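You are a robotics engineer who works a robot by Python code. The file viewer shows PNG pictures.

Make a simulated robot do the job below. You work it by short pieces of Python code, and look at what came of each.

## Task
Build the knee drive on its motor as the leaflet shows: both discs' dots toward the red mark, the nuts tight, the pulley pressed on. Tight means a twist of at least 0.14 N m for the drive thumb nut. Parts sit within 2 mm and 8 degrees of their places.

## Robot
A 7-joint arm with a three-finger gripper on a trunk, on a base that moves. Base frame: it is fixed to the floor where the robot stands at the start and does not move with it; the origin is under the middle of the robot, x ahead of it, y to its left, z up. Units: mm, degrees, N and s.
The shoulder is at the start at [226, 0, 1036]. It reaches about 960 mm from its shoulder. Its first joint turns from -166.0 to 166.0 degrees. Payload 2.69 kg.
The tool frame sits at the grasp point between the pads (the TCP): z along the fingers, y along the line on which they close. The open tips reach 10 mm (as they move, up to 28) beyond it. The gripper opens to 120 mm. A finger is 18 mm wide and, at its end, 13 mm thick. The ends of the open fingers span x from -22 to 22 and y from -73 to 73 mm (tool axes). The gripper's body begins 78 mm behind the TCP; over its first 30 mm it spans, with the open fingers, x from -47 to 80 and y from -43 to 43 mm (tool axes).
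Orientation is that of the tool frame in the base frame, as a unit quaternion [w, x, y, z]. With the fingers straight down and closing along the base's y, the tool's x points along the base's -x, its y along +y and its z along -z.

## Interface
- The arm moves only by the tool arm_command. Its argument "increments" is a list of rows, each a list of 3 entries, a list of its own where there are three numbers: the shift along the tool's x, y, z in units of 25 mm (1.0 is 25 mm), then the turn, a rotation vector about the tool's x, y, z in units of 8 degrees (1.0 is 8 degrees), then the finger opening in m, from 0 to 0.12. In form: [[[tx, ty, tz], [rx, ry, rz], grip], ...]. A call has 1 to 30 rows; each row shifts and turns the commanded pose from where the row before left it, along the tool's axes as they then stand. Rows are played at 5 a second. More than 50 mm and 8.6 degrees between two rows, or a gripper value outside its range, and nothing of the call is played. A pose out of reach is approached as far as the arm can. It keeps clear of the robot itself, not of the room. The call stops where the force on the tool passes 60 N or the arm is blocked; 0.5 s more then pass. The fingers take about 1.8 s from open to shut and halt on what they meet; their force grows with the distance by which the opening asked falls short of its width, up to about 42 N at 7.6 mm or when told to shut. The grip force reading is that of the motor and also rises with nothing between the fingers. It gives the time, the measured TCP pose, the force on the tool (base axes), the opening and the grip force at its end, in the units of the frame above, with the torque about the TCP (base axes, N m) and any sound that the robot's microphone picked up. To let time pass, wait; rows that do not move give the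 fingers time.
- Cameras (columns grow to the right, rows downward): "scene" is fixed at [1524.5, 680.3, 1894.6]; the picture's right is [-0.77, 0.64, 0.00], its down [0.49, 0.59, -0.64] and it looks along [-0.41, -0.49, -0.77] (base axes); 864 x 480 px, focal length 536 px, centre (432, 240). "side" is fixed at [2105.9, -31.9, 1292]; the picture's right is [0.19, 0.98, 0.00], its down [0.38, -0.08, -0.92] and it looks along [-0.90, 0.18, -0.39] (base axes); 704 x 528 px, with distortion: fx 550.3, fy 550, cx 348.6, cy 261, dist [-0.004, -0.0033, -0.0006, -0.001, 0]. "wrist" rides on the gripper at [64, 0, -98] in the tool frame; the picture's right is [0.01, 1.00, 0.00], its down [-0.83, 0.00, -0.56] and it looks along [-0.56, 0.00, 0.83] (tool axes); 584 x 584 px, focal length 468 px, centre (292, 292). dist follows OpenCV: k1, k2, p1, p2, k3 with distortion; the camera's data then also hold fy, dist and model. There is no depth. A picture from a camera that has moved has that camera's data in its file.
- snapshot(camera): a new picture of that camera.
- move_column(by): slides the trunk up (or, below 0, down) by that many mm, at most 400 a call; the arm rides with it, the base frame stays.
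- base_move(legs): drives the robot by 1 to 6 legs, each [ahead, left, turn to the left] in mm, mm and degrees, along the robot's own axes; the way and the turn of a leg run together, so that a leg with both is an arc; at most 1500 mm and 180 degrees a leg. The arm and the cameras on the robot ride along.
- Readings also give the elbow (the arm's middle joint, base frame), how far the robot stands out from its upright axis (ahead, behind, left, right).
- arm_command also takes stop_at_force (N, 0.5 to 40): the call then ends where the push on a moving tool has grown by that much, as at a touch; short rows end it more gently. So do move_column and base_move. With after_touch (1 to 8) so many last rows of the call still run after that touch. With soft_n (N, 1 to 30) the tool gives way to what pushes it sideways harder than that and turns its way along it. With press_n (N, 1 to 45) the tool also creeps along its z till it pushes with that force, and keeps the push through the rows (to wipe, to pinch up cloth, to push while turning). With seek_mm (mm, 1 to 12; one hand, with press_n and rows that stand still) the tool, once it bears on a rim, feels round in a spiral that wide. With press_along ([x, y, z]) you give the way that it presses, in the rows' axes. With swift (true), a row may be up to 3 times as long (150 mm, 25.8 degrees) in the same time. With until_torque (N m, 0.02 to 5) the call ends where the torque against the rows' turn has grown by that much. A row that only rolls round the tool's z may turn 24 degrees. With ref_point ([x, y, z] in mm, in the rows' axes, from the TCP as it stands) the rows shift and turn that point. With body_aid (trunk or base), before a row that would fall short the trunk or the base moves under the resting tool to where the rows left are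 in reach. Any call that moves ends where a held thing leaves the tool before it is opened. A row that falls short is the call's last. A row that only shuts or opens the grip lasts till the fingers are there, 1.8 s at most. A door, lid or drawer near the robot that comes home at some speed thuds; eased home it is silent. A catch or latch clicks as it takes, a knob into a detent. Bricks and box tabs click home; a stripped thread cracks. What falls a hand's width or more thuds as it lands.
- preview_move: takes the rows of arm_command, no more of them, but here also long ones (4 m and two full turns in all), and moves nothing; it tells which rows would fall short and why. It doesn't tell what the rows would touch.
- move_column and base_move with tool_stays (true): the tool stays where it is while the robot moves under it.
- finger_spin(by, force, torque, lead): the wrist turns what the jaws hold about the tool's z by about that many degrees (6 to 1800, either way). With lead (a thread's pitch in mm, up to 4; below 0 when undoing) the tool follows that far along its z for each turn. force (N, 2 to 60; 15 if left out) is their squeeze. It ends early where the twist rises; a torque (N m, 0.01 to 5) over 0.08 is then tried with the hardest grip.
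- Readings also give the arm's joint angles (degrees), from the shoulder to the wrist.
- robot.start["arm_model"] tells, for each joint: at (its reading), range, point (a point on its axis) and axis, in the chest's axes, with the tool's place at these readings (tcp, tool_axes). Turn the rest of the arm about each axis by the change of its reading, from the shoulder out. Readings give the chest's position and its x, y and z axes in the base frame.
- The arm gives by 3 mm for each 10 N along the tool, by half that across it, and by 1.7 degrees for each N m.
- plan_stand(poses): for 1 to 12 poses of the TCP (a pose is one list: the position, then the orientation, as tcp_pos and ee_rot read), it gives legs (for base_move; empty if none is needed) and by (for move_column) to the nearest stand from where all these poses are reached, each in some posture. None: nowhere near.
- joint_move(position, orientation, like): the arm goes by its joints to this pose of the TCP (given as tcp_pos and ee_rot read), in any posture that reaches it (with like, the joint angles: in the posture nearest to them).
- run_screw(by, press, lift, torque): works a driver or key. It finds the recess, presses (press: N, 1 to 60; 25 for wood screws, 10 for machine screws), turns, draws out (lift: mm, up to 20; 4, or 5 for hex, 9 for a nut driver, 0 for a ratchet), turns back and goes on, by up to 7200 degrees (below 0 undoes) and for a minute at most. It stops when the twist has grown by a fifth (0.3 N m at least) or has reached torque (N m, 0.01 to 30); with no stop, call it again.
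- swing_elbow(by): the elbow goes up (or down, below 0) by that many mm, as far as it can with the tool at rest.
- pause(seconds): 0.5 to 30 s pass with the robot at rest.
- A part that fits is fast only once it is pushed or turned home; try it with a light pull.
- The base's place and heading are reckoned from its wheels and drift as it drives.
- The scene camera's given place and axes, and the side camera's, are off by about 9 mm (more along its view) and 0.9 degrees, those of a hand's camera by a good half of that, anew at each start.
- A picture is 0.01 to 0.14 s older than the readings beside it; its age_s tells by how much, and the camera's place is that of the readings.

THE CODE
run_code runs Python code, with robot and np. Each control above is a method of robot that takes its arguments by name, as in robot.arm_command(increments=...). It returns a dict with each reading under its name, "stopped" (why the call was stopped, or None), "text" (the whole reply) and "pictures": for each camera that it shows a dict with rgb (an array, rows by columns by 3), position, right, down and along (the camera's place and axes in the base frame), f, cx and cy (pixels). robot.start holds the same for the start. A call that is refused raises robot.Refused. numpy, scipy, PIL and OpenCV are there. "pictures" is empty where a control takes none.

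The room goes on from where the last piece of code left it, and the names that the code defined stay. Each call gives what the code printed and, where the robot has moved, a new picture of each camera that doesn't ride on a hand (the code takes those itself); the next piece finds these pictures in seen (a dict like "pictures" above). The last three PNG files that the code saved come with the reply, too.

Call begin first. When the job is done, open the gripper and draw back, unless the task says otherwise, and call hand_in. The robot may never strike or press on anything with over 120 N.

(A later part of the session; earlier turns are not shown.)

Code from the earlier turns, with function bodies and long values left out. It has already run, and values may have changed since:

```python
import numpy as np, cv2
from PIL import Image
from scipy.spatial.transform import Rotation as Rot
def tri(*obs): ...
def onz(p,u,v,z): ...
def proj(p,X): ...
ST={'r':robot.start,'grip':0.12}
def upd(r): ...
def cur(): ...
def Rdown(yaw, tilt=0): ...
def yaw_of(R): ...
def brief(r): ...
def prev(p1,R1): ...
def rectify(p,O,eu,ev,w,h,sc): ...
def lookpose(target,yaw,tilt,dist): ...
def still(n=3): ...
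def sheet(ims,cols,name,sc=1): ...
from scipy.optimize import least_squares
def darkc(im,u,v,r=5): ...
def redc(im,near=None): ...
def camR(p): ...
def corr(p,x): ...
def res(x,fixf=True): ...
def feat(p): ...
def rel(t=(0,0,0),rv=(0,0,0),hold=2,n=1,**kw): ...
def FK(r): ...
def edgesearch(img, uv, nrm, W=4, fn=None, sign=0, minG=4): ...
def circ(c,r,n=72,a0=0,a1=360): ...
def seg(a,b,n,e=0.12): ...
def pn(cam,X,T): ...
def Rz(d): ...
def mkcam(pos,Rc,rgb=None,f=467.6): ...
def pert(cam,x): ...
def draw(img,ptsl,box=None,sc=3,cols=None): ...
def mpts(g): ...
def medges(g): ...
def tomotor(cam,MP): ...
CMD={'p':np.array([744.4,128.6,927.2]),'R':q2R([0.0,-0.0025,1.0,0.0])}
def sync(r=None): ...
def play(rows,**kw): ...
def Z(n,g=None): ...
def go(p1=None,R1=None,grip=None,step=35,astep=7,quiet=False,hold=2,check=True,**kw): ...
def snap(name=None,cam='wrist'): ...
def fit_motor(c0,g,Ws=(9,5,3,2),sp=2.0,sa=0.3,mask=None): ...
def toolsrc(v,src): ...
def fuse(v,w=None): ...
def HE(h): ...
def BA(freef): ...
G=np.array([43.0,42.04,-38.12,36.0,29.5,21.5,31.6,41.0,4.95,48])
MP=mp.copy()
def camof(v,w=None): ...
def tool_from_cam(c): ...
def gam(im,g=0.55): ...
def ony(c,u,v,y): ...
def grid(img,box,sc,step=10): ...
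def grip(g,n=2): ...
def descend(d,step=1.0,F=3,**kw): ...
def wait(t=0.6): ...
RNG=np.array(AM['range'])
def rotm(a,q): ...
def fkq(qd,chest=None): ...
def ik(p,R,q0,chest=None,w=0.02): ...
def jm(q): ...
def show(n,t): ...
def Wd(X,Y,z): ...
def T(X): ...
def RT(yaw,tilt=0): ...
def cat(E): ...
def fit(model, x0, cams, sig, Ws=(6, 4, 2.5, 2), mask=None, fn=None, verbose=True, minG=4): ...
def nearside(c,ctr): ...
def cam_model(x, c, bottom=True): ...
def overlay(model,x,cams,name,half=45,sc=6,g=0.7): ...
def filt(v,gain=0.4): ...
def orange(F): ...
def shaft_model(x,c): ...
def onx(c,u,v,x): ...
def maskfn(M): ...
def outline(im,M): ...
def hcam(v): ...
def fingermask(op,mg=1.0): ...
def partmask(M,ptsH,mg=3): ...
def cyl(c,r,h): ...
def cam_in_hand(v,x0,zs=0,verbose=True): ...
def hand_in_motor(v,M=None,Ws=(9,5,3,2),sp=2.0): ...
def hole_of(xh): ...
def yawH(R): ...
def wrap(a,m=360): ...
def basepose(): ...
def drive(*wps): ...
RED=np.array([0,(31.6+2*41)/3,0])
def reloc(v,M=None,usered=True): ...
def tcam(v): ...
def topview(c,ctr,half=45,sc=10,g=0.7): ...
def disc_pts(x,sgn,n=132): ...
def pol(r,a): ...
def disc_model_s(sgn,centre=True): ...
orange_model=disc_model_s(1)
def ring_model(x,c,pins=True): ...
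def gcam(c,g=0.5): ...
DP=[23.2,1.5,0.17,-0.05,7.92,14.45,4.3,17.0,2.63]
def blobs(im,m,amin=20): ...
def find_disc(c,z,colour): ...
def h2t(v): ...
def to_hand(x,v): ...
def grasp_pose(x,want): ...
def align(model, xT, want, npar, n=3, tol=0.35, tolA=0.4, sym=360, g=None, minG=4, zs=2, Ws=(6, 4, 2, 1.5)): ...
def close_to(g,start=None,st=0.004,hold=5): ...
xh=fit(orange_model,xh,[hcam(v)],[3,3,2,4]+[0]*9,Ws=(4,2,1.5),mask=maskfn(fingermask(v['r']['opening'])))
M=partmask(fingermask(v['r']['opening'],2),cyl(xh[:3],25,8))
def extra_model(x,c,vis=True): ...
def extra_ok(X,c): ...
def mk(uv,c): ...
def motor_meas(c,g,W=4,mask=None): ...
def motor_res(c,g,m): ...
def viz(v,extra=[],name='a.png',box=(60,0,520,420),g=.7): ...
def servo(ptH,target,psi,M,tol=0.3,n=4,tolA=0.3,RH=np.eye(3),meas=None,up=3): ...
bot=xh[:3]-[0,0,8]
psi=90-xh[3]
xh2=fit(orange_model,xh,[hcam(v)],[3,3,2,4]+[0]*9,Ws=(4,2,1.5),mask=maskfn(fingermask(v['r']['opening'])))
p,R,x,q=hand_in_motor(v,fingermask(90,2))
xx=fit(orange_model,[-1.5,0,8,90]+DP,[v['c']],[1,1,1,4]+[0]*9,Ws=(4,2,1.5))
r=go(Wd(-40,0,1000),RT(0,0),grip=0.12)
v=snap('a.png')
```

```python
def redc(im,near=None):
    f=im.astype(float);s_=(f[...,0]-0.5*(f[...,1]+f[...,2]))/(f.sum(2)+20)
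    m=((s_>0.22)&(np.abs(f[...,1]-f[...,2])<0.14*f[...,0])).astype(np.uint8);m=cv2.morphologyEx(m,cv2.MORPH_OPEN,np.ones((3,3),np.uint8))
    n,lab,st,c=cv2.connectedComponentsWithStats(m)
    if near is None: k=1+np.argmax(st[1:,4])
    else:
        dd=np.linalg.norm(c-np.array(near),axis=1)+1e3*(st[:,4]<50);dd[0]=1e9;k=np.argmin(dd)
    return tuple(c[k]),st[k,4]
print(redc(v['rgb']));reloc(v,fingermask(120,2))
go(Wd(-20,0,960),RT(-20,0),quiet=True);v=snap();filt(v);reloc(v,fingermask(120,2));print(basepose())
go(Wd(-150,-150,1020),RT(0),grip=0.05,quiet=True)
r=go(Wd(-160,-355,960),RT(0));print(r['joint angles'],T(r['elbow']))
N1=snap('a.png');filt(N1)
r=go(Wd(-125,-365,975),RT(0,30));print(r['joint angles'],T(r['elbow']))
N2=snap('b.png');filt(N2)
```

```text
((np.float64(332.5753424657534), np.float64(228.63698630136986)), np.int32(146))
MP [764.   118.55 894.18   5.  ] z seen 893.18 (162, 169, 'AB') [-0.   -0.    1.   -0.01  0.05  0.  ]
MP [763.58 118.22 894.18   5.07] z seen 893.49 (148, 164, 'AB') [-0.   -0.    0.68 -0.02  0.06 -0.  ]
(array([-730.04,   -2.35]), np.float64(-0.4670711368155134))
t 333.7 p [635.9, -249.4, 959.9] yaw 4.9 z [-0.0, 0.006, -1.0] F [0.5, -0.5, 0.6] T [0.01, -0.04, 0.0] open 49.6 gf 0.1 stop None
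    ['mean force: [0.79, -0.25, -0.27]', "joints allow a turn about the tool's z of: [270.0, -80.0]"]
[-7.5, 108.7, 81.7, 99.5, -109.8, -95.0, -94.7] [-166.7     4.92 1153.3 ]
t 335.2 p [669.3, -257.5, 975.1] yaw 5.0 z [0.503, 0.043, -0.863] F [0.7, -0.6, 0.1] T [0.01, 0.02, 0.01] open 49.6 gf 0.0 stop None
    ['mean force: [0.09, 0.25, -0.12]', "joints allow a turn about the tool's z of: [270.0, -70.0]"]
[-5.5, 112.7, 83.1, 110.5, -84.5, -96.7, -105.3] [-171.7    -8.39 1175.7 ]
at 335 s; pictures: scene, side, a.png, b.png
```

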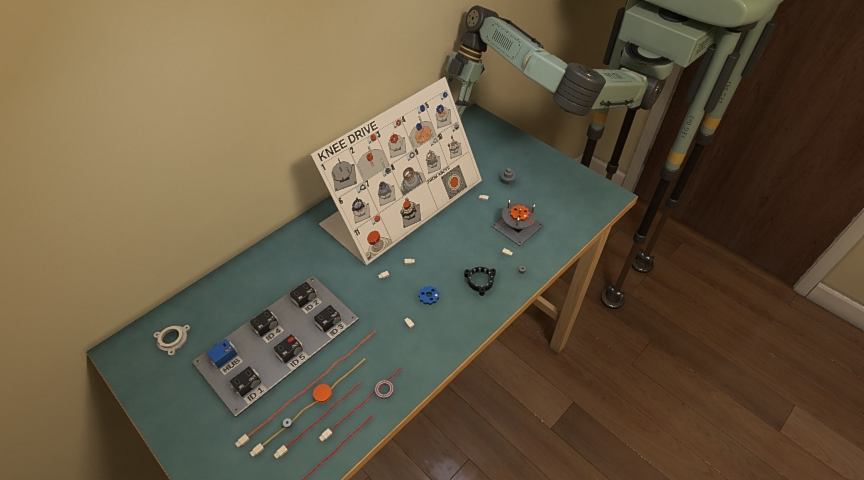

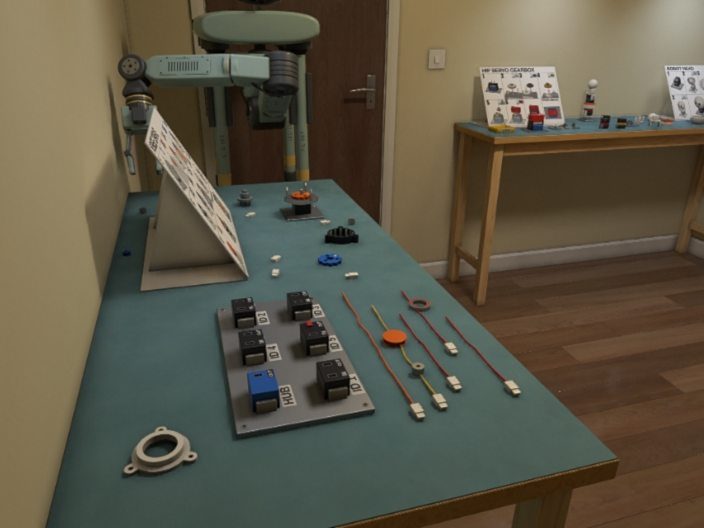

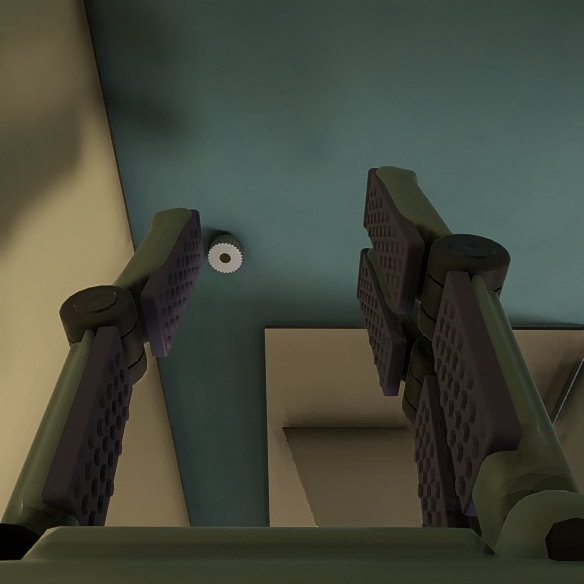

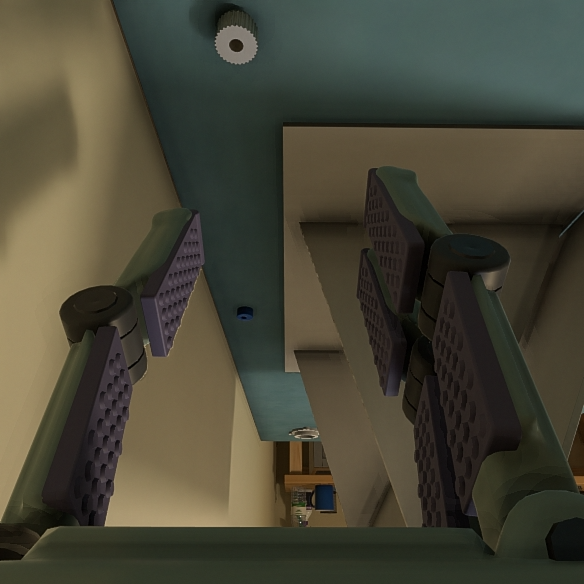

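```python
n1,n2=tcam(N1),tcam(N2)
print('nut',tri((n1,225.5,258),(n2,236,45.5)))
print('bcam',onz(n2,244.5,315.5,858))
for c_,uv in [(n1,(84,0)),(n1,(133,245)),(n1,(190,524)),(n2,(112,0)),(n2,(181,205)),(n2,(228,340)),(n2,(260,440))]: print('edge',onz(c_,*uv,850))
print('plate',tri((n1,265,328),(n2,283,126)),onz(n1,265,325.5,850),onz(n2,285,372,852),'supp',tri((n1,283,428),(n2,299,223)),onz(n2,295,352,852))
Image.fromarray(grid(gam(N2['rgb']),(200,280,320,380),10)).save('a.png')
def slide(dT,step=0.7,F=2.5):
    d=Rz(MP[3])@np.array(dT,float);n=int(np.ceil(np.linalg.norm(d)/step))
    t=CMD['R'].T@d/n/25
    return play([[[float(x) for x in t],[0,0,0],float(ST['grip'])]]*n,stop_at_force=F)
def where():
    v=snap();p,R=h2t(v);return p
go(Wd(-200,-360,930),RT(0),grip=0.07,quiet=True,hold=6)
r=slide([0,-25,0]);print(r['stopped'],where(),r['opening'],r['force'],r['torque'])
go(Wd(-200,-372,930),RT(0),quiet=True);grip(0.02)
r=slide([0,-25,0]);print(r['stopped'],where(),r['opening'],r['force'],r['torque'])
go(Wd(-200,-372,930),RT(0),quiet=True)
```

```text
nut (array([-111.18, -384.2 ,  859.92]), [0.49, 0.49])
bcam [ 163.97 -405.24  858.  ]
edge [-219.92 -431.49  850.  ]
edge [-113.39 -432.02  850.  ]
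edge [ 140.19 -432.3   850.  ]
edge [-122.91 -432.16  850.  ]
edge [   7.07 -432.44  850.  ]
edge [ 249.79 -431.25  850.  ]
edge [ 925.67 -434.66  850.  ]
plate (array([ -60.43, -366.22,  851.1 ]), [0.36, 0.36]) [ -61.52 -365.89  850.  ] [ 362.62 -369.51  852.  ] supp (array([  23.81, -356.58,  851.62]), [0.43, 0.43]) [ 283.06 -357.14  852.  ]
stopped in row 30: the force on the tool changed by as much as was asked; the commanded pose now lies on the row's line, as far along as the tool got [-199.85 -381.18  930.68] 69.7 [0.1, 1.0, -0.2] [-0.03, -0.01, -0.04]
stopped in row 3: the force on the tool changed by as much as was asked; the commanded pose now lies on the row's line, as far along as the tool got [-198.45 -392.88  930.01] 19.7 [0.2, 0.3, 0.6] [-0.03, 0.04, 0.01]
at 355 s; pictures: scene, side, a.png
```

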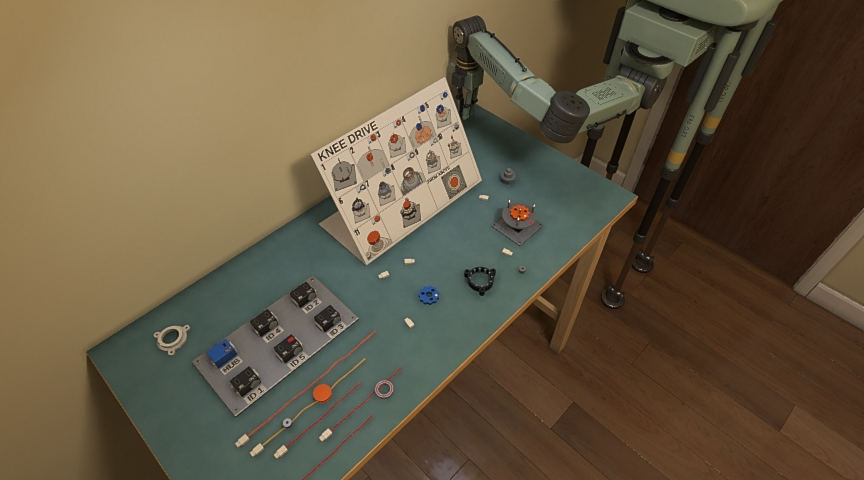

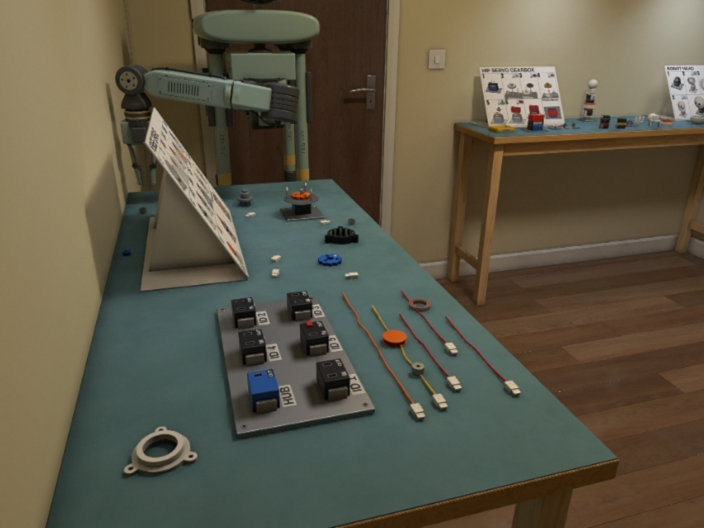

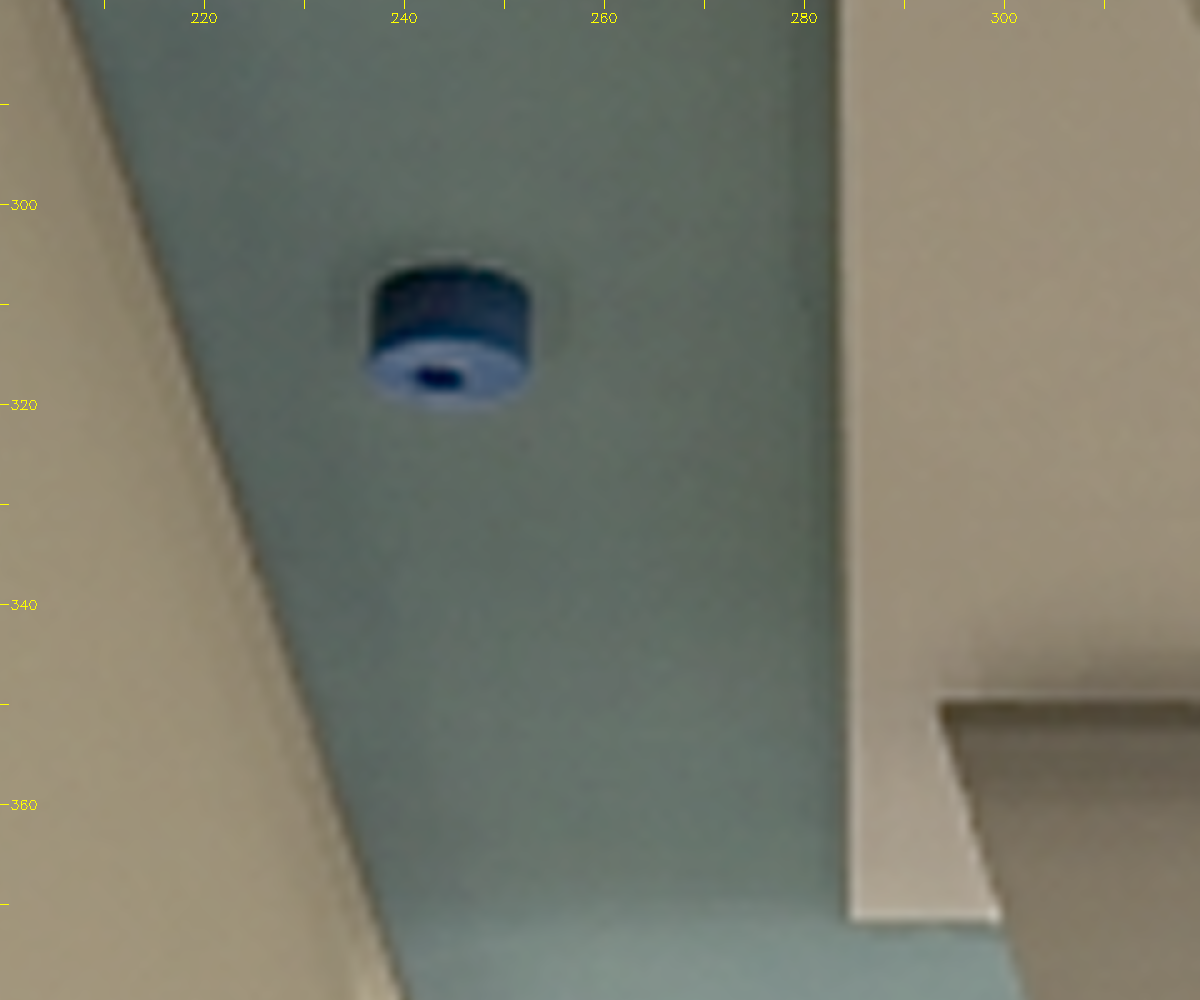

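```python
def nut_model(x,c,outer=True):
    cx,cy,z,a,Ro,rh=x;C=np.array([cx,cy,z])
    return cat([circ(C,rh,24)]+([circ(C,Ro,40)] if outer else []))
go(Wd(-120,-380,935),RT(0),grip=0.032,quiet=True,stop_at_force=3)
r=go(Wd(-111.2,-384.2,905),RT(0),quiet=True,step=4,stop_at_force=3);print(T(r['elbow']),r['stopped'])
v=snap();filt(v);c=tcam(v)
xn=fit(nut_model,[-111.2,-384.2,860,0,8.3,2.4],[c,n1,n2],[2,2,2,0,1,1],Ws=(5,3,2))
xn1=fit(nut_model,xn,[c],[2,2,0,0,1,1],Ws=(5,3,2),mask=maskfn(fingermask(32)))
overlay(nut_model,xn1,[c],'a.png',40,7)
```

```text
[-147.1   -26.53 1091.1 ] None
fit [-111.98 -384.65  860.93    0.      8.34    2.78] inl 123 / 191 of 192 med 0.48 px
fit [-112.17 -384.99  860.93    0.      8.33    2.83] inl 63 / 64 of 64 med 0.20 px
at 361 s; pictures: scene, side, a.png
```

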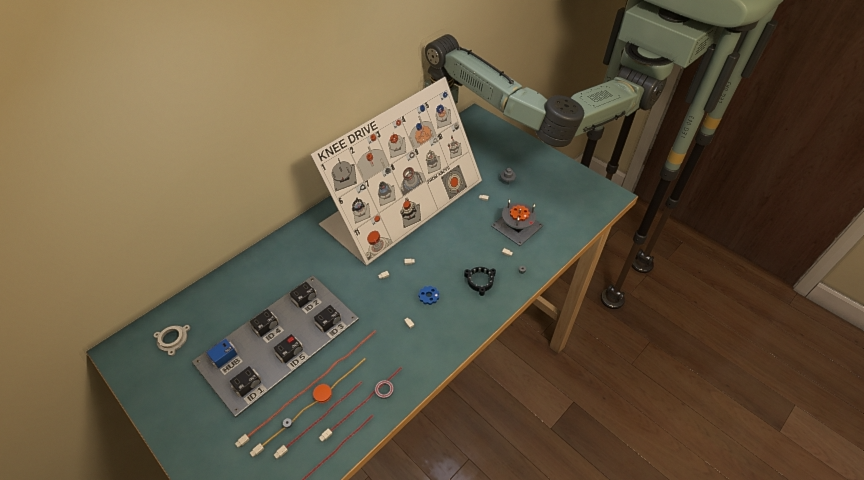

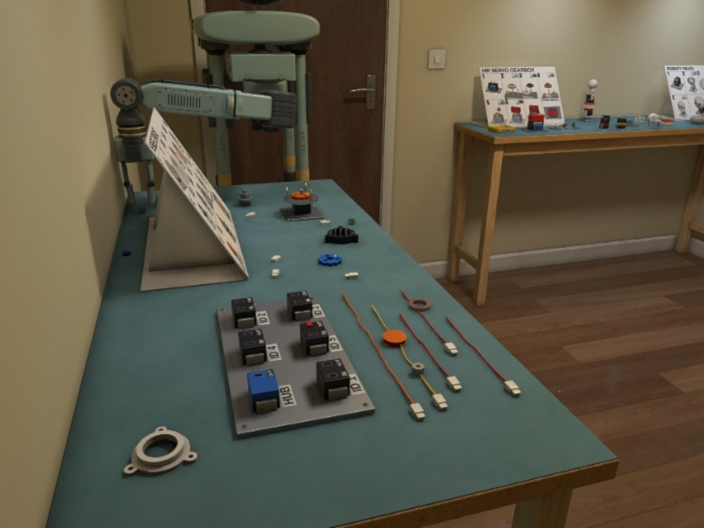

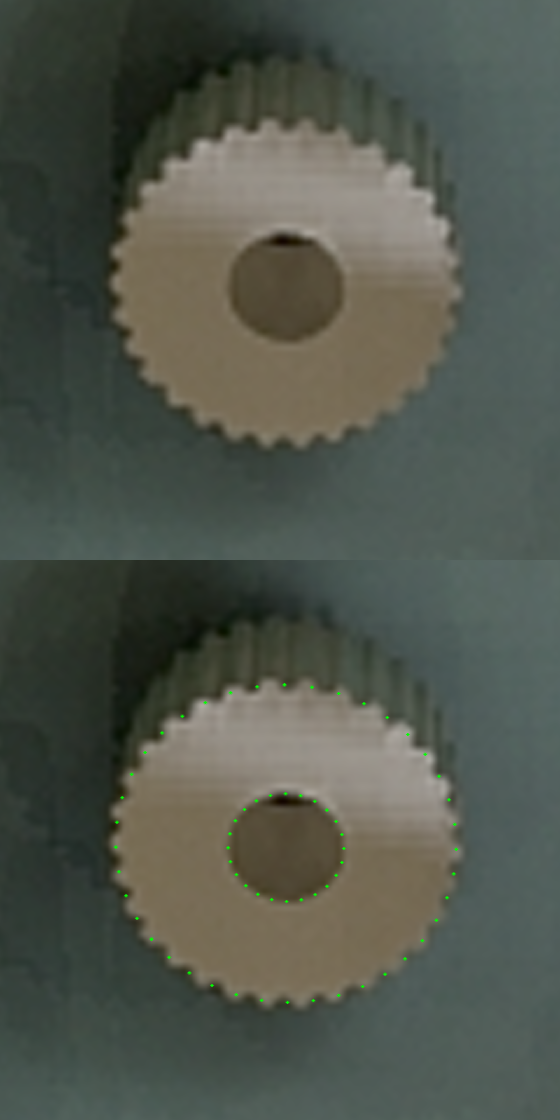

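```python
r=go(Wd(-112.3,-385.3,880.3),RT(0),step=3,stop_at_force=3);print(T(r['elbow']))
assert not r['stopped']
r=close_to(0.012)
go(Wd(-125,-378,905),RT(0),step=5,quiet=True,stop_at_force=4);snap('a.png')
go(Wd(-180,-320,990),RT(0),quiet=True)
go(Wd(-60,100,990),RT(0),quiet=True)
go(Wd(30,118,960),RT(0),quiet=True)
go(Wd(30,118,886),RT(0),quiet=True,step=12)
r=descend(9,0.6,2.5);brief(r)
grip(0.032);go(Wd(30,118,960),RT(0),quiet=True,step=12);v=snap('b.png')
```

```text
t 362.9 p [686.2, -274.5, 878.7] yaw 5.2 z [0.004, -0.004, -1.0] F [-0.3, 0.6, -1.0] T [-0.03, 0.01, 0.0] open 31.4 gf 0.0 stop None
    ['mean force: [0.28, -0.21, 0.14]', "joints allow a turn about the tool's z of: [260.0, -80.0]"]
[-144.75  -28.34 1075.2 ]
t 365.2 p [686.1, -274.6, 878.7] yaw 5.0 z [-0.004, 0.004, -1.0] F [-0.2, 1.2, 0.1] T [0.0, -0.01, -0.01] open 15.1 gf 14.2 stop None
    ['mean force: [-0.06, 0.24, -0.04]', "joints allow a turn about the tool's z of: [260.0, -80.0]"]
t 378.0 p [782.7, 239.6, 879.2] yaw 4.9 z [0.004, 0.002, -1.0] F [0.3, 0.4, 0.7] T [0.0, 0.01, 0.01] open 15.1 gf 13.9 stop stopped in row 15: the force on the tool changed by as much as was asked; the commanded pose now lies on the row's line, as far along as the tool got
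    ["joints allow a turn about the tool's z of: [200.0, -140.0]", "stopped in row 15: the force on the tool changed by as much as was asked; the commanded pose now lies on the row's line, as far along as the tool got"]
at 381 s; pictures: scene, side, a.png, b.png
```

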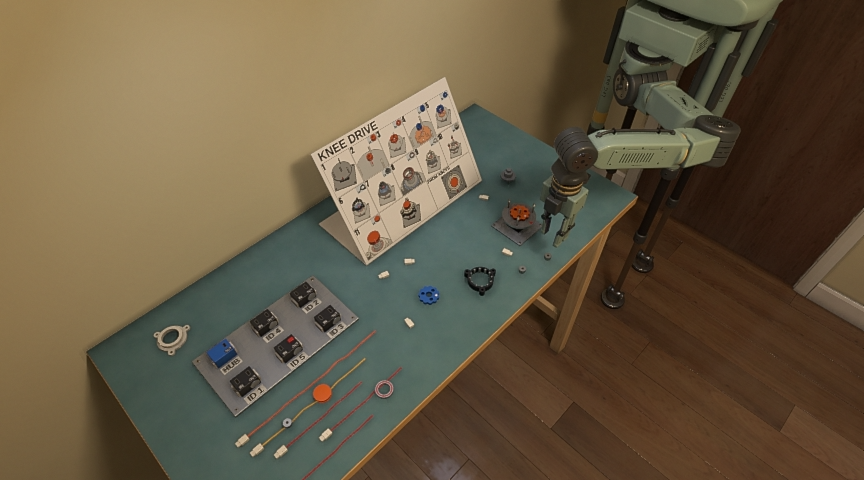

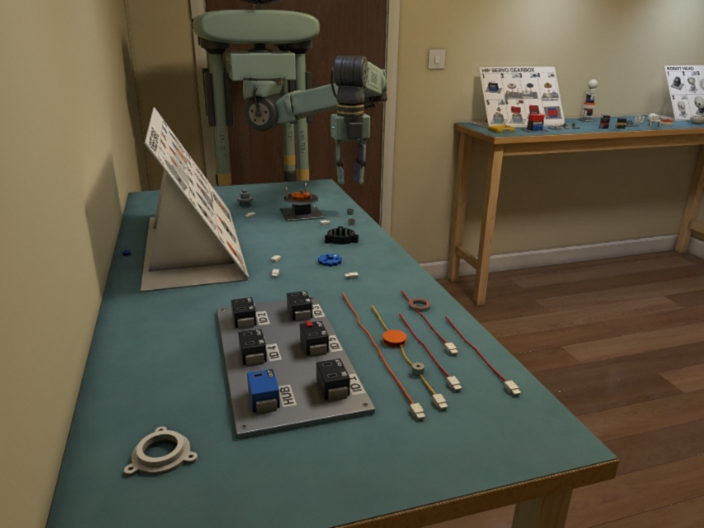

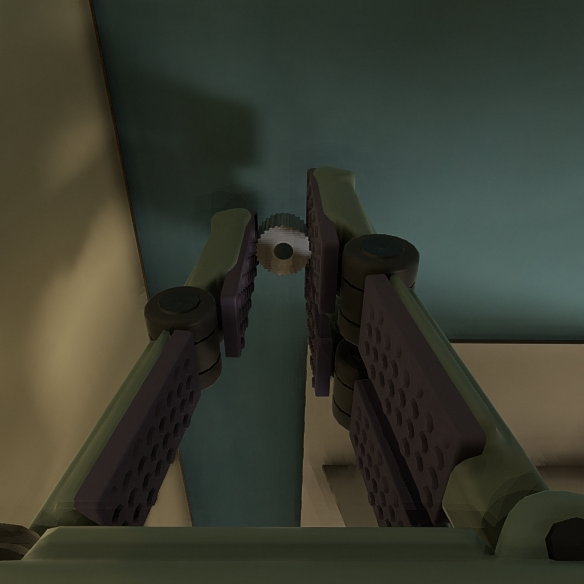

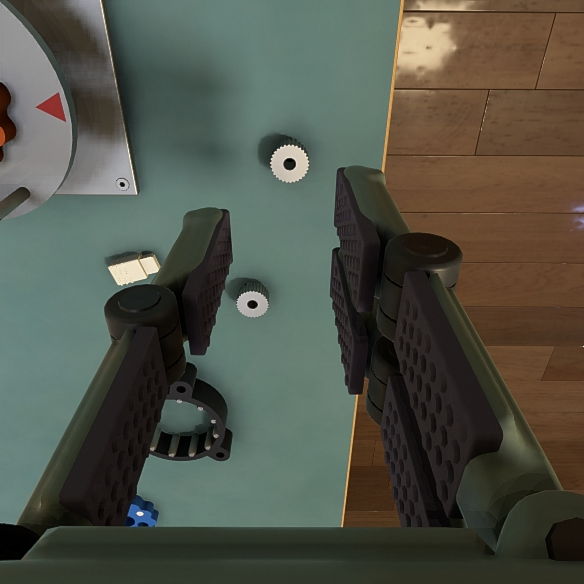

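```python
from scipy.spatial import cKDTree
YW=-435.7
def obstacle_pts():
    P=[]
    for X in np.arange(-61,366,4):
        for t in np.linspace(0,1,78): P.append((X,-178-t*151,851+t*264));P.append((X,-175-t*151,852+t*264))
    for X in (23,27,281,285):
        for t in np.linspace(0,1,50):
            for u in np.linspace(0,1,30):
                a=np.array([X,-357,852])*(1-t)+np.array([X,-298,1058])*t;b=np.array([X,-180,852])*(1-t)+np.array([X,-298,1058])*t
                P.append(a+(b-a)*u)
    return np.array(P)
OB=obstacle_pts();OBT=cKDTree(OB)
def boxd(Pl,lo,hi): return np.linalg.norm(np.maximum(np.maximum(np.array(lo)-Pl,Pl-np.array(hi)),0),axis=1).min()
def clear(q,chest=None,op=50,tf=None):
    p,R,pts=fkq(q,chest)
    if tf is None: p=T(p);R=Rz(MP[3]).T@R;pts=T(pts)
    S,E,Wr=pts[1],pts[3],pts[5];o={}
    def cap(a,b,ra,rb):
        t=np.linspace(0,1,25)[:,None];P=a+t*(b-a);rr=ra+(rb-ra)*t[:,0]
        return (OBT.query(P)[0]-rr).min(),(P[:,1]-rr-YW).min(),np.where(P[:,0]>-322-rr,P[:,2]-rr-850,999).min()
    o['upper']=cap(S,E,60,55);o['elbow']=cap(E,E,72,72);o['fore']=cap(E,Wr+(E-Wr)*0.15,48,42)
    fa=(Wr-E)/np.linalg.norm(Wr-E);ax=np.cross(fa,R[:,2]);ax/=np.linalg.norm(ax)
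    d=OB-Wr;al=d@ax;rad=np.linalg.norm(d-al[:,None]*ax,axis=1)
    o['wrist']=(np.hypot(np.maximum(np.abs(al)-38,0),np.maximum(rad-36,0)).min(),Wr[1]-YW-(38*abs(ax[1])+36*np.sqrt(1-ax[1]**2)),999)
    Pl=(OB-p)@R;h=op/2
    B=[((-28,-43,-138),(28,43,-78)),((-47,-17,-125),(0,17,-78)),((0,-14,-125),(82,14,-80)),((-33,-33,-200),(33,33,-135)),((-23,0,-78),(23,max(h+20,30),-15)),((-10,-max(h+19.5,30),-78),(10,0,-15)),((-22,-h-15,-15),(22,h+15,28))]
    cor=np.array([p+R@np.array([x,y,z]) for lo,hi in B for x in (lo[0],hi[0]) for y in (lo[1],hi[1]) for z in (lo[2],hi[2])])
    o['hand']=(min(boxd(Pl,lo,hi) for lo,hi in B),cor[:,1].min()-YW,cor[:,2].min()-850)
    return {k:tuple(int(round(x)) for x in v) for k,v in o.items()}
def chest_at(X,Y,H): return np.array([X,Y,0])+Rz(H)@np.array([124.3,0,1036.0]),Rz(H)
for X,Y,H in [(-645,-95,-50),(-645,-95,-55),(-645,-95,-45),(-645,-70,-48),(-660,-95,-48)]:
    ch=chest_at(X,Y,H)
    for q3 in (0,25,50):
        q0=np.array([-(-H-9)-q3*0.3,80,q3,35,0,-110,0.])
        def f(q):
            a,b,_=fkq(q,ch);return np.concatenate([a-[165,-389,881],np.degrees(Rot.from_matrix(b@Rdown(0).T).as_rotvec())*5,[(q[2]-q3)*2]])
        so=least_squares(f,q0,bounds=(RNG[:,0],RNG[:,1]));q=so.x
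        print(X,Y,H,q3,q.round(0),round(np.linalg.norm(so.fun[:6]),1),fkq(q,ch)[2][3].round(0),clear(q,ch,tf=1))
r=go(Wd(0,230,1000),RT(20,10),quiet=True)
r=go(Wd(150,300,1080),RT(25,25));print(r['joint angles'],T(r['elbow']))
r=upd(robot.swing_elbow(by=-300));print(r['text'])
```

```text
-645 -95 -50 0 [ -40.   79.    0.   35.   -0. -115.  -10.] 22.6 [-147. -332. 1002.] {'upper': (49, 49, 97), 'elbow': (32, 32, 80), 'fore': (12, 9, 104), 'wrist': (21, -2, 999), 'hand': (45, -2, 0)}
-645 -95 -50 25 [ -49.   78.   28.   42.  -30. -115.  -21.] 15.8 [-143. -288.  991.] {'upper': (31, 93, 86), 'elbow': (14, 76, 69), 'fore': (-13, 19, 93), 'wrist': (14, -2, 999), 'hand': (43, 0, 0)}
-645 -95 -50 50 [ -59.   80.   50.   50.  -55. -112.  -31.] 0.0 [-142. -239.  998.] {'upper': (28, 109, 93), 'elbow': (11, 125, 76), 'fore': (-44, 27, 100), 'wrist': (10, -3, 999), 'hand': (40, 2, 3)}
-645 -95 -55 0 [ -46.   78.    0.   36.   -0. -115.   -9.] 10.0 [-161. -336.  999.] {'upper': (64, 45, 94), 'elbow': (47, 28, 77), 'fore': (13, 11, 101), 'wrist': (19, 2, 999), 'hand': (42, 1, 2)}
-645 -95 -55 25 [ -55.   78.   26.   41.  -28. -115.  -19.] 4.0 [-158. -297.  992.] {'upper': (47, 84, 87), 'elbow': (30, 67, 70), 'fore': (-8, 18, 94), 'wrist': (14, 0, 999), 'hand': (41, 2, 2)}
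-645 -95 -55 50 [ -62.   83.   50.   43.  -54. -110.  -27.] 0.0 [-156. -259. 1012.] {'upper': (40, 97, 107), 'elbow': (23, 104, 90), 'fore': (-37, 24, 114), 'wrist': (11, -2, 999), 'hand': (40, 2, 3)}
-645 -95 -45 0 [ -33.   80.    0.   33.   -0. -115.  -12.] 33.6 [-133. -327. 1007.] {'upper': (34, 54, 102), 'elbow': (17, 37, 85), 'fore': (7, 7, 109), 'wrist': (24, -6, 999), 'hand': (48, -5, -1)}
-645 -95 -45 25 [ -44.   77.   30.   43.  -33. -115.  -23.] 25.3 [-129. -276.  987.] {'upper': (15, 105, 82), 'elbow': (-2, 88, 65), 'fore': (-21, 20, 89), 'wrist': (14, -3, 999), 'hand': (45, -3, -3)}
-645 -95 -45 50 [ -54.   79.   50.   55.  -55. -114.  -34.] 0.0 [-129. -223.  988.] {'upper': (18, 122, 83), 'elbow': (1, 141, 66), 'fore': (-45, 30, 90), 'wrist': (9, -4, 999), 'hand': (40, 2, 3)}
-645 -70 -48 0 [ -35.   79.    0.   35.   -0. -115.  -13.] 22.3 [-144. -318. 1002.] {'upper': (40, 63, 97), 'elbow': (23, 46, 80), 'fore': (3, 10, 104), 'wrist': (21, -4, 999), 'hand': (46, -3, 0)}
-645 -70 -48 25 [ -45.   78.   27.   42.  -30. -115.  -23.] 15.5 [-138. -274.  991.] {'upper': (23, 107, 86), 'elbow': (6, 90, 69), 'fore': (-22, 20, 93), 'wrist': (14, -4, 999), 'hand': (44, -1, 0)}
-645 -70 -48 50 [ -54.   80.   50.   50.  -55. -112.  -33.] 0.0 [-135. -226.  999.] {'upper': (25, 139, 94), 'elbow': (8, 138, 77), 'fore': (-45, 29, 101), 'wrist': (9, -4, 999), 'hand': (40, 2, 3)}
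-660 -95 -48 0 [ -37.   79.    0.   36.   -0. -115.  -11.] 13.2 [-156. -328.  999.] {'upper': (56, 52, 94), 'elbow': (39, 35, 77), 'fore': (10, 11, 101), 'wrist': (19, 0, 999), 'hand': (43, 0, 1)}
-660 -95 -48 25 [ -46.   78.   26.   41.  -28. -115.  -20.] 7.1 [-152. -288.  992.] {'upper': (39, 93, 87), 'elbow': (22, 76, 70), 'fore': (-13, 19, 94), 'wrist': (14, -1, 999), 'hand': (42, 1, 2)}
-660 -95 -48 50 [ -55.   82.   50.   45.  -54. -111.  -29.] 0.0 [-150. -247. 1008.] {'upper': (35, 114, 103), 'elbow': (18, 117, 86), 'fore': (-44, 26, 110), 'wrist': (11, -3, 999), 'hand': (40, 2, 3)}
t 384.3 p [886.3, 429.7, 1080.5] yaw 30.0 z [0.364, 0.211, -0.907] F [-0.7, 0.6, -0.2] T [0.0, 0.0, 0.03] open 31.7 gf 0.0 stop None
    ['mean force: [0.64, 0.48, 0.39]', "joints allow a turn about the tool's z of: [200.0, -140.0]"]
[-54.2, 109.4, 78.3, 54.0, -87.9, -88.5, -27.1] [-276.8   246.49 1160.9 ]
clock: 386.3
tcp_pos: [886.1, 429.9, 1080.9]
ee_rot: [0.208, -0.253, 0.943, 0.055]
force: [-0.3, 0.1, -0.6]
torque: [-0.02, 0.03, -0.02]
opening: 31.7
grip_force: 0.0
joint angles: [-34.3, 86.5, 18.2, 54.5, -21.6, -113.0, -9.8]
elbow: [549.3, 287.8, 1048.8]
out of reach, approached as far as the arm can: row 1
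trunk travel left (down, up): [-613.0, 0.0]
robot x, y, heading: [36.6, 51.4, 4.6]
stands out: [907.0, 306.0, 349.0, 306.0]
chest position: [161.6, 62.9, 1037.0]
chest axes: [[0.9969, 0.078, 0.0002], [-0.078, 0.9969, -0.0001], [-0.0002, 0.0001, 1.0]]
at 386 s; pictures: scene, side
```

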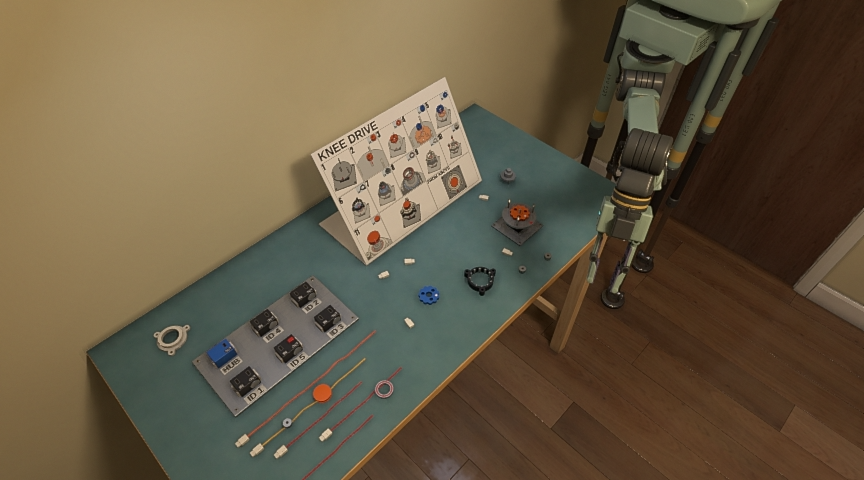

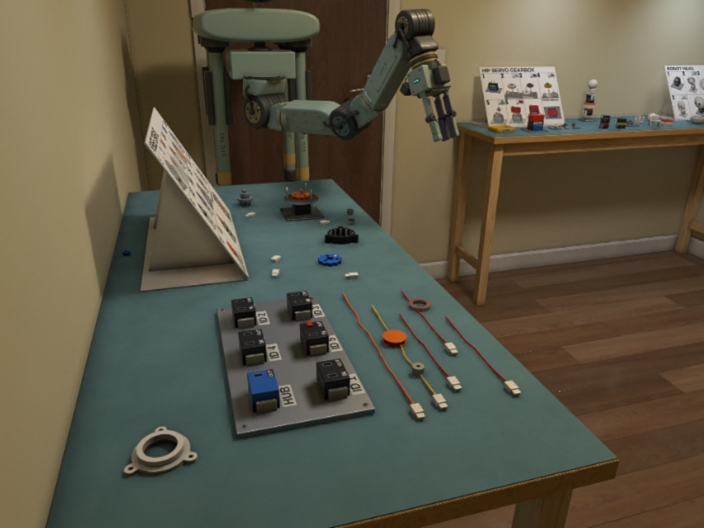

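```python
def st(r=None):
    r=r or ST['r'];print('T',T(r['tcp_pos']),'q',r['joint angles'],'E',T(r['elbow']),'F',r['force'],r['stopped'])
S_=T(FK(ST['r'])[2][1]);print(S_)
u_=np.array([np.cos(np.radians(28)),np.sin(np.radians(28)),0])
def pose_wr(S,u,D,zw,tilt,yaw):
    Wr=np.array([S[0],S[1],0])+u*np.sqrt(D*D-(zw-S[2])**2);Wr[2]=zw
    R=Rdown(yaw,tilt);p=Wr+R[:,2]*235.4;return Wd(*p),Rz(MP[3])@R
p1,R1=pose_wr(S_,u_,703,1300,28,28);r=go(p1,R1,quiet=True,step=10);st()
r=upd(robot.swing_elbow(by=-100));st()
for zw,tl in ((1270,24),(1240,20),(1210,16),(1180,12),(1150,8),(1120,4)):
    p1,R1=pose_wr(S_,u_,703,zw,tl,28);r=go(p1,R1,quiet=True,step=5);st()
```

```text
[-504.52   -2.97 1037.02]
T [ 168.21  352.5  1093.5 ] q [-34.8, 94.0, 18.2, 38.0, -19.8, -102.2, -6.4] E [-205.3   186.64 1095.9 ] F [-0.4, 0.9, -0.5] None
T [ 168.12  352.71 1093.4 ] q [-34.8, 93.9, 18.3, 38.2, -19.7, -102.3, -6.5] E [-205.7   188.99 1094.8 ] F [-0.5, 0.3, 0.2] None
T [ 164.61  353.83 1055.2 ] q [-34.9, 90.9, 18.1, 38.8, -19.7, -103.5, -6.4] E [-202.85  189.34 1077.  ] F [0.5, 0.0, -0.4] None
T [ 159.95  349.92 1019.8 ] q [-34.8, 88.2, 18.2, 38.9, -19.6, -105.1, -6.4] E [-199.96  190.29 1060.2 ] F [0.0, 0.3, 0.5] None
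T [153.4  346.29 984.3 ] q [-34.7, 85.7, 18.2, 38.9, -19.5, -106.6, -6.5] E [-197.09  188.63 1047.  ] F [-0.3, 0.1, 0.7] None
T [146.31 342.2  950.6 ] q [-34.7, 83.1, 18.2, 39.2, -19.4, -108.0, -6.5] E [-201.6   191.03 1029.4 ] F [0.6, -0.1, -0.2] None
T [136.43 336.05 917.8 ] q [-34.6, 80.6, 18.4, 39.0, -19.3, -109.6, -6.5] E [-202.17  189.08 1011.8 ] F [-0.3, 0.2, 0.6] None
T [124.16 333.52 886.  ] q [-34.7, 78.2, 18.4, 38.9, -19.3, -111.1, -6.4] E [-198.9   188.69  998.8 ] F [-0.7, 0.0, 0.7] None
at 401 s; pictures: scene, side
```

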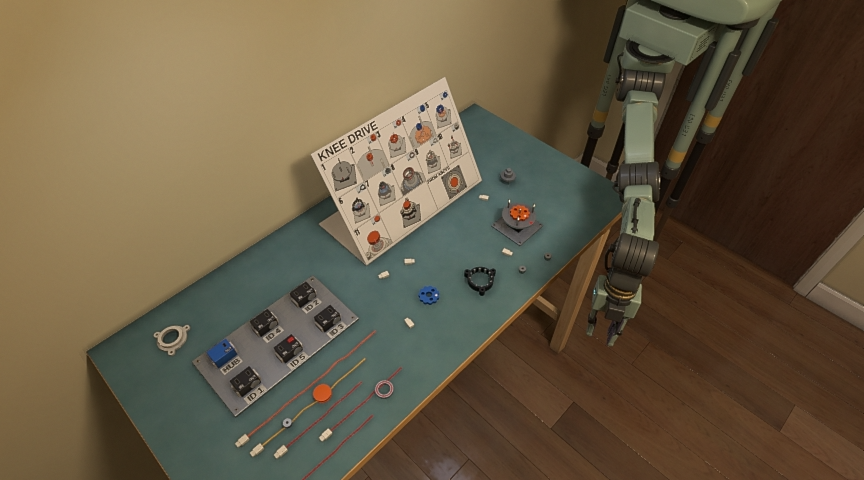

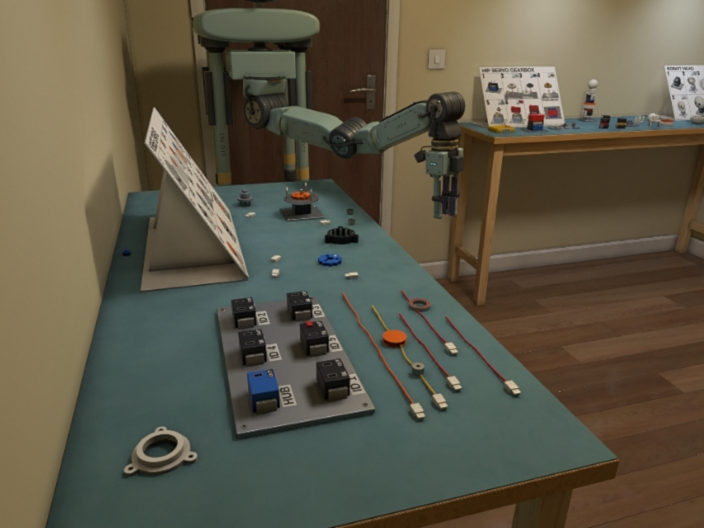

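```python
def Rtool(yaw,tilt,roll): # roll>0 leans the wrist toward +Y (table axes)
    return Rot.from_euler('x',-roll,degrees=True).as_matrix()@Rdown(yaw,tilt)
def solve(ch,p,R,q3,q0):
    def f(q):
        a,b,_=fkq(q,ch);return np.concatenate([a-p,np.degrees(Rot.from_matrix(b@R.T).as_rotvec())*5,[(q[2]-q3)*2]])
    so=least_squares(f,q0,bounds=(RNG[:,0],RNG[:,1]));return so.x,np.linalg.norm(so.fun[:6])
TIP=np.array([164.5,-390,853.5])
for X,Y,H in [(-645,-100,-58),(-645,-100,-62),(-645,-100,-66),(-635,-100,-66),(-645,-85,-62)]:
    ch=chest_at(X,Y,H)
    for q3 in (0,-12,-24):
        R=Rtool(0,2,1.0);q,e=solve(ch,TIP-28*R[:,2],R,q3,np.array([H+9,80,q3,35,0,-110,0.]))
        print(X,Y,H,q3,q.round(0),round(e,1),fkq(q,ch)[2][3].round(0),clear(q,ch,tf=1))
```

```text
-645 -100 -58 0 [ -50.   76.    0.   41.   -1. -115.   -8.] 6.1 [-172. -340.  985.] {'upper': (78, 41, 80), 'elbow': (61, 24, 63), 'fore': (12, 14, 87), 'wrist': (15, 7, 999), 'hand': (39, 1, 1)}
-645 -100 -58 -12 [ -46.   76.  -12.   42.   12. -115.   -4.] 4.8 [-175. -359.  984.] {'upper': (91, 21, 79), 'elbow': (74, 4, 62), 'fore': (15, 11, 86), 'wrist': (16, 8, 999), 'hand': (38, 1, 1)}
-645 -100 -58 -24 [ -41.   76.  -24.   45.   25. -115.    1.] 0.1 [-180. -380.  982.] {'upper': (108, 0, 77), 'elbow': (91, -17, 60), 'fore': (17, 7, 84), 'wrist': (18, 11, 999), 'hand': (37, 2, 2)}
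-645 -100 -62 0 [ -55.   78.    0.   37.   -1. -113.   -8.] 0.0 [-183. -343.  996.] {'upper': (86, 38, 91), 'elbow': (69, 21, 74), 'fore': (11, 15, 98), 'wrist': (14, 8, 999), 'hand': (37, 2, 2)}
-645 -100 -62 -12 [ -51.   78.  -12.   37.   12. -113.   -3.] 0.0 [-185. -359.  998.] {'upper': (95, 21, 93), 'elbow': (78, 4, 76), 'fore': (13, 12, 100), 'wrist': (16, 9, 999), 'hand': (37, 2, 2)}
-645 -100 -62 -24 [ -47.   80.  -24.   37.   25. -111.    0.] 0.0 [-188. -375. 1003.] {'upper': (104, 6, 98), 'elbow': (87, -11, 81), 'fore': (15, 10, 105), 'wrist': (17, 11, 999), 'hand': (37, 2, 2)}
-645 -100 -66 0 [ -60.   84.   -0.   25.   -1. -107.   -7.] 0.0 [-194. -346. 1034.] {'upper': (89, 35, 127), 'elbow': (72, 18, 112), 'fore': (7, 14, 136), 'wrist': (15, 8, 999), 'hand': (37, 2, 2)}
-645 -100 -66 -12 [ -57.   84.  -12.   25.   12. -107.   -4.] 0.0 [-196. -355. 1034.] {'upper': (93, 26, 128), 'elbow': (76, 9, 112), 'fore': (9, 13, 136), 'wrist': (15, 9, 999), 'hand': (37, 2, 2)}
-645 -100 -66 -24 [ -54.   85.  -24.   25.   24. -106.   -1.] 0.0 [-197. -363. 1037.] {'upper': (97, 18, 129), 'elbow': (80, 1, 115), 'fore': (11, 12, 139), 'wrist': (16, 10, 999), 'hand': (37, 2, 2)}
-635 -100 -66 0 [ -59.   79.    0.   35.   -1. -112.   -7.] 0.0 [-186. -346. 1003.] {'upper': (88, 35, 98), 'elbow': (71, 18, 81), 'fore': (11, 14, 105), 'wrist': (14, 8, 999), 'hand': (37, 2, 2)}
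-635 -100 -66 -12 [ -56.   80.  -12.   35.   12. -111.   -3.] 0.0 [-188. -361. 1005.] {'upper': (96, 20, 100), 'elbow': (79, 3, 83), 'fore': (13, 12, 107), 'wrist': (16, 10, 999), 'hand': (37, 2, 2)}
-635 -100 -66 -24 [ -52.   81.  -24.   35.   25. -110.    0.] 0.0 [-190. -375. 1010.] {'upper': (104, 5, 105), 'elbow': (87, -12, 88), 'fore': (15, 10, 112), 'wrist': (17, 11, 999), 'hand': (37, 2, 2)}
-645 -85 -62 0 [ -54.   79.    0.   36.   -1. -112.   -9.] 0.0 [-184. -335. 1001.] {'upper': (83, 45, 96), 'elbow': (66, 28, 79), 'fore': (9, 16, 103), 'wrist': (14, 7, 999), 'hand': (37, 2, 2)}
-645 -85 -62 -12 [ -50.   79.  -12.   36.   12. -112.   -5.] 0.0 [-186. -351. 1002.] {'upper': (91, 30, 97), 'elbow': (74, 13, 80), 'fore': (11, 13, 104), 'wrist': (15, 9, 999), 'hand': (37, 2, 2)}
-645 -85 -62 -24 [ -46.   80.  -24.   36.   25. -111.   -1.] 0.0 [-189. -366. 1007.] {'upper': (99, 15, 102), 'elbow': (82, -2, 85), 'fore': (13, 11, 109), 'wrist': (16, 10, 999), 'hand': (37, 2, 2)}
at 401 s; pictures: none, as the robot has not moved
```

```python
for zw,tl in ((1200,16),(1300,32),(1400,50)):
    p1,R1=pose_wr(S_,u_,703,zw,tl,28);r=go(p1,R1,quiet=True,step=20)
st()
q=np.array(ST['r']['joint angles'])
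r=jm([-50,q[1],0,q[3],0,q[5],0]);st()
r=jm([-75,q[1],-5,q[3],5,q[5],-3]);st();print(r['stands out'])
```

```text
T [ 185.97  362.67 1248.5 ] q [-34.5, 103.0, 16.3, 37.9, -17.3, -89.5, -6.2] E [-214.07  178.39 1151.3 ] F [0.6, -0.7, 0.1] None
[-50.0, 103.0, 0.0, 38.0, 0.0, -90.0, 0.0] -> [-50.5, 103.8, 0.9, 36.5, -1.4, -89.1, -0.2] [715.1, 706.2, 1263.2] [459.5, 348.7, 1157.7] None
T [   3.64  589.97 1263.2 ] q [-50.5, 103.8, 0.9, 36.5, -1.4, -89.1, -0.2] E [-282.54  256.44 1157.7 ] F [0.2, 0.0, -0.8] None
[-75.0, 103.0, -5.0, 38.0, 5.0, -90.0, -3.0] -> [-75.1, 102.7, -4.9, 38.6, 4.7, -89.8, -2.9] [379.0, 840.6, 1260.6] [317.9, 407.1, 1148.3] None
T [-319.28  753.53 1260.6 ] q [-75.1, 102.7, -4.9, 38.6, 4.7, -89.8, -2.9] E [-418.43  327.12 1148.3 ] F [0.6, -0.2, -0.1] None
[438.0, 306.0, 801.0, 306.0]
at 409 s; pictures: scene, side
```

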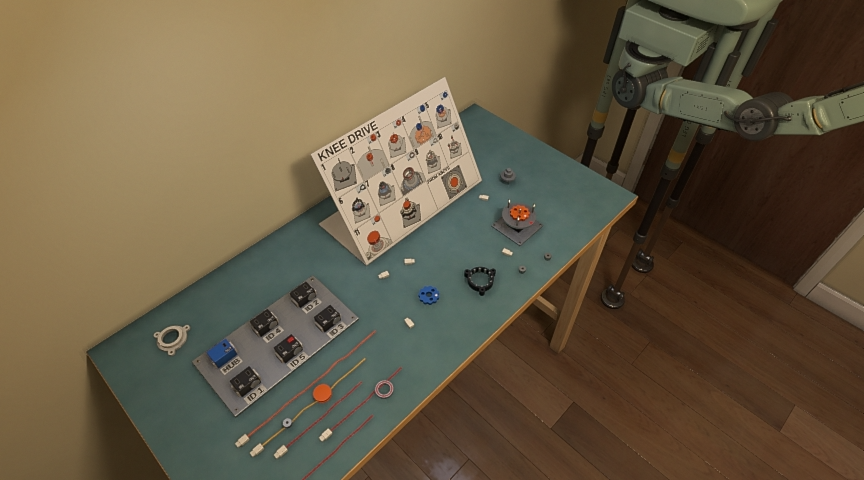

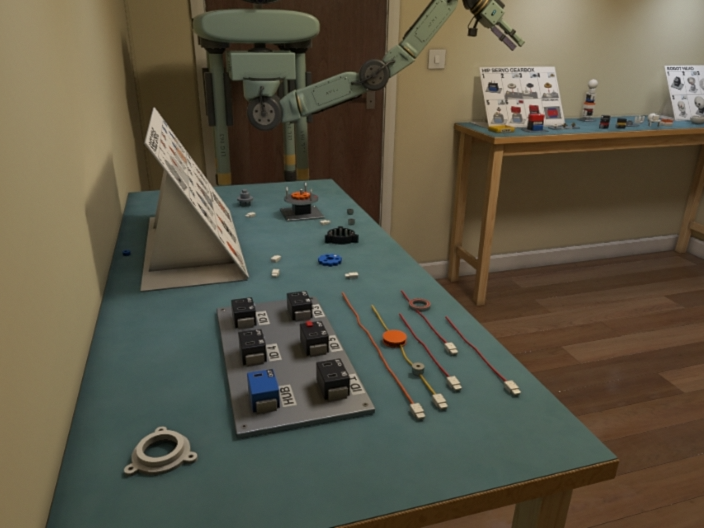

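```python
r=drive((-730,-2,-62))
if not r['stopped']: r=drive((-675,-55,-62))
st()
r=jm([-84,95,-5,38,5,-108,85]);r=jm([-84,95,-5,38,5,-108,165]);st()
grip(0.12);v=snap('a.png');print(proj(tomotor(camof(v),MP),RED))
```

```text
[[0.0, 0.0, -62.0]]
t 412.4 p [893.5, 116.8, 1260.3] yaw 21.9 z [0.74, 0.252, -0.623] F [-1.0, -1.0, 0.5] T [0.01, -0.01, 0.0] open 31.7 gf 0.0 stop None
base (array([-730.15,   -2.44]), np.float64(-62.46707113681551))
[[72.0, 25.0, 0.0]]
t 413.9 p [954.2, 69.2, 1260.5] yaw 21.9 z [0.741, 0.252, -0.623] F [0.5, -0.1, -0.3] T [-0.01, 0.03, -0.03] open 31.7 gf 0.0 stop None
base (array([-675.61,  -57.57]), np.float64(-62.567071136815514))
T [ 185.54  -65.66 1260.5 ] q [-75.0, 102.8, -4.7, 38.4, 4.8, -89.6, -3.0] E [-237.43 -179.05 1150.5 ] F [0.5, -0.1, -0.3] None
[-84, 95, -5, 38, 5, -108, 85] -> [-84.4, 95.4, -3.9, 37.3, 3.7, -107.7, 84.8] [871.8, 162.4, 1108.2] [533.8, -21.9, 1102.7] None
[-84, 95, -5, 38, 5, -108, 165] -> [-84.4, 94.2, -3.6, 39.1, 3.2, -108.4, 164.5] [871.7, 160.0, 1106.4] [533.4, -24.5, 1100.1] None
T [ 111.38   32.07 1106.4 ] q [-84.4, 94.2, -3.6, 39.1, 3.2, -108.4, 164.5] E [-241.89 -121.83 1100.1 ] F [0.7, -0.6, -0.1] None
[145.38 357.33]
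at 420 s; pictures: scene, side, a.png
```

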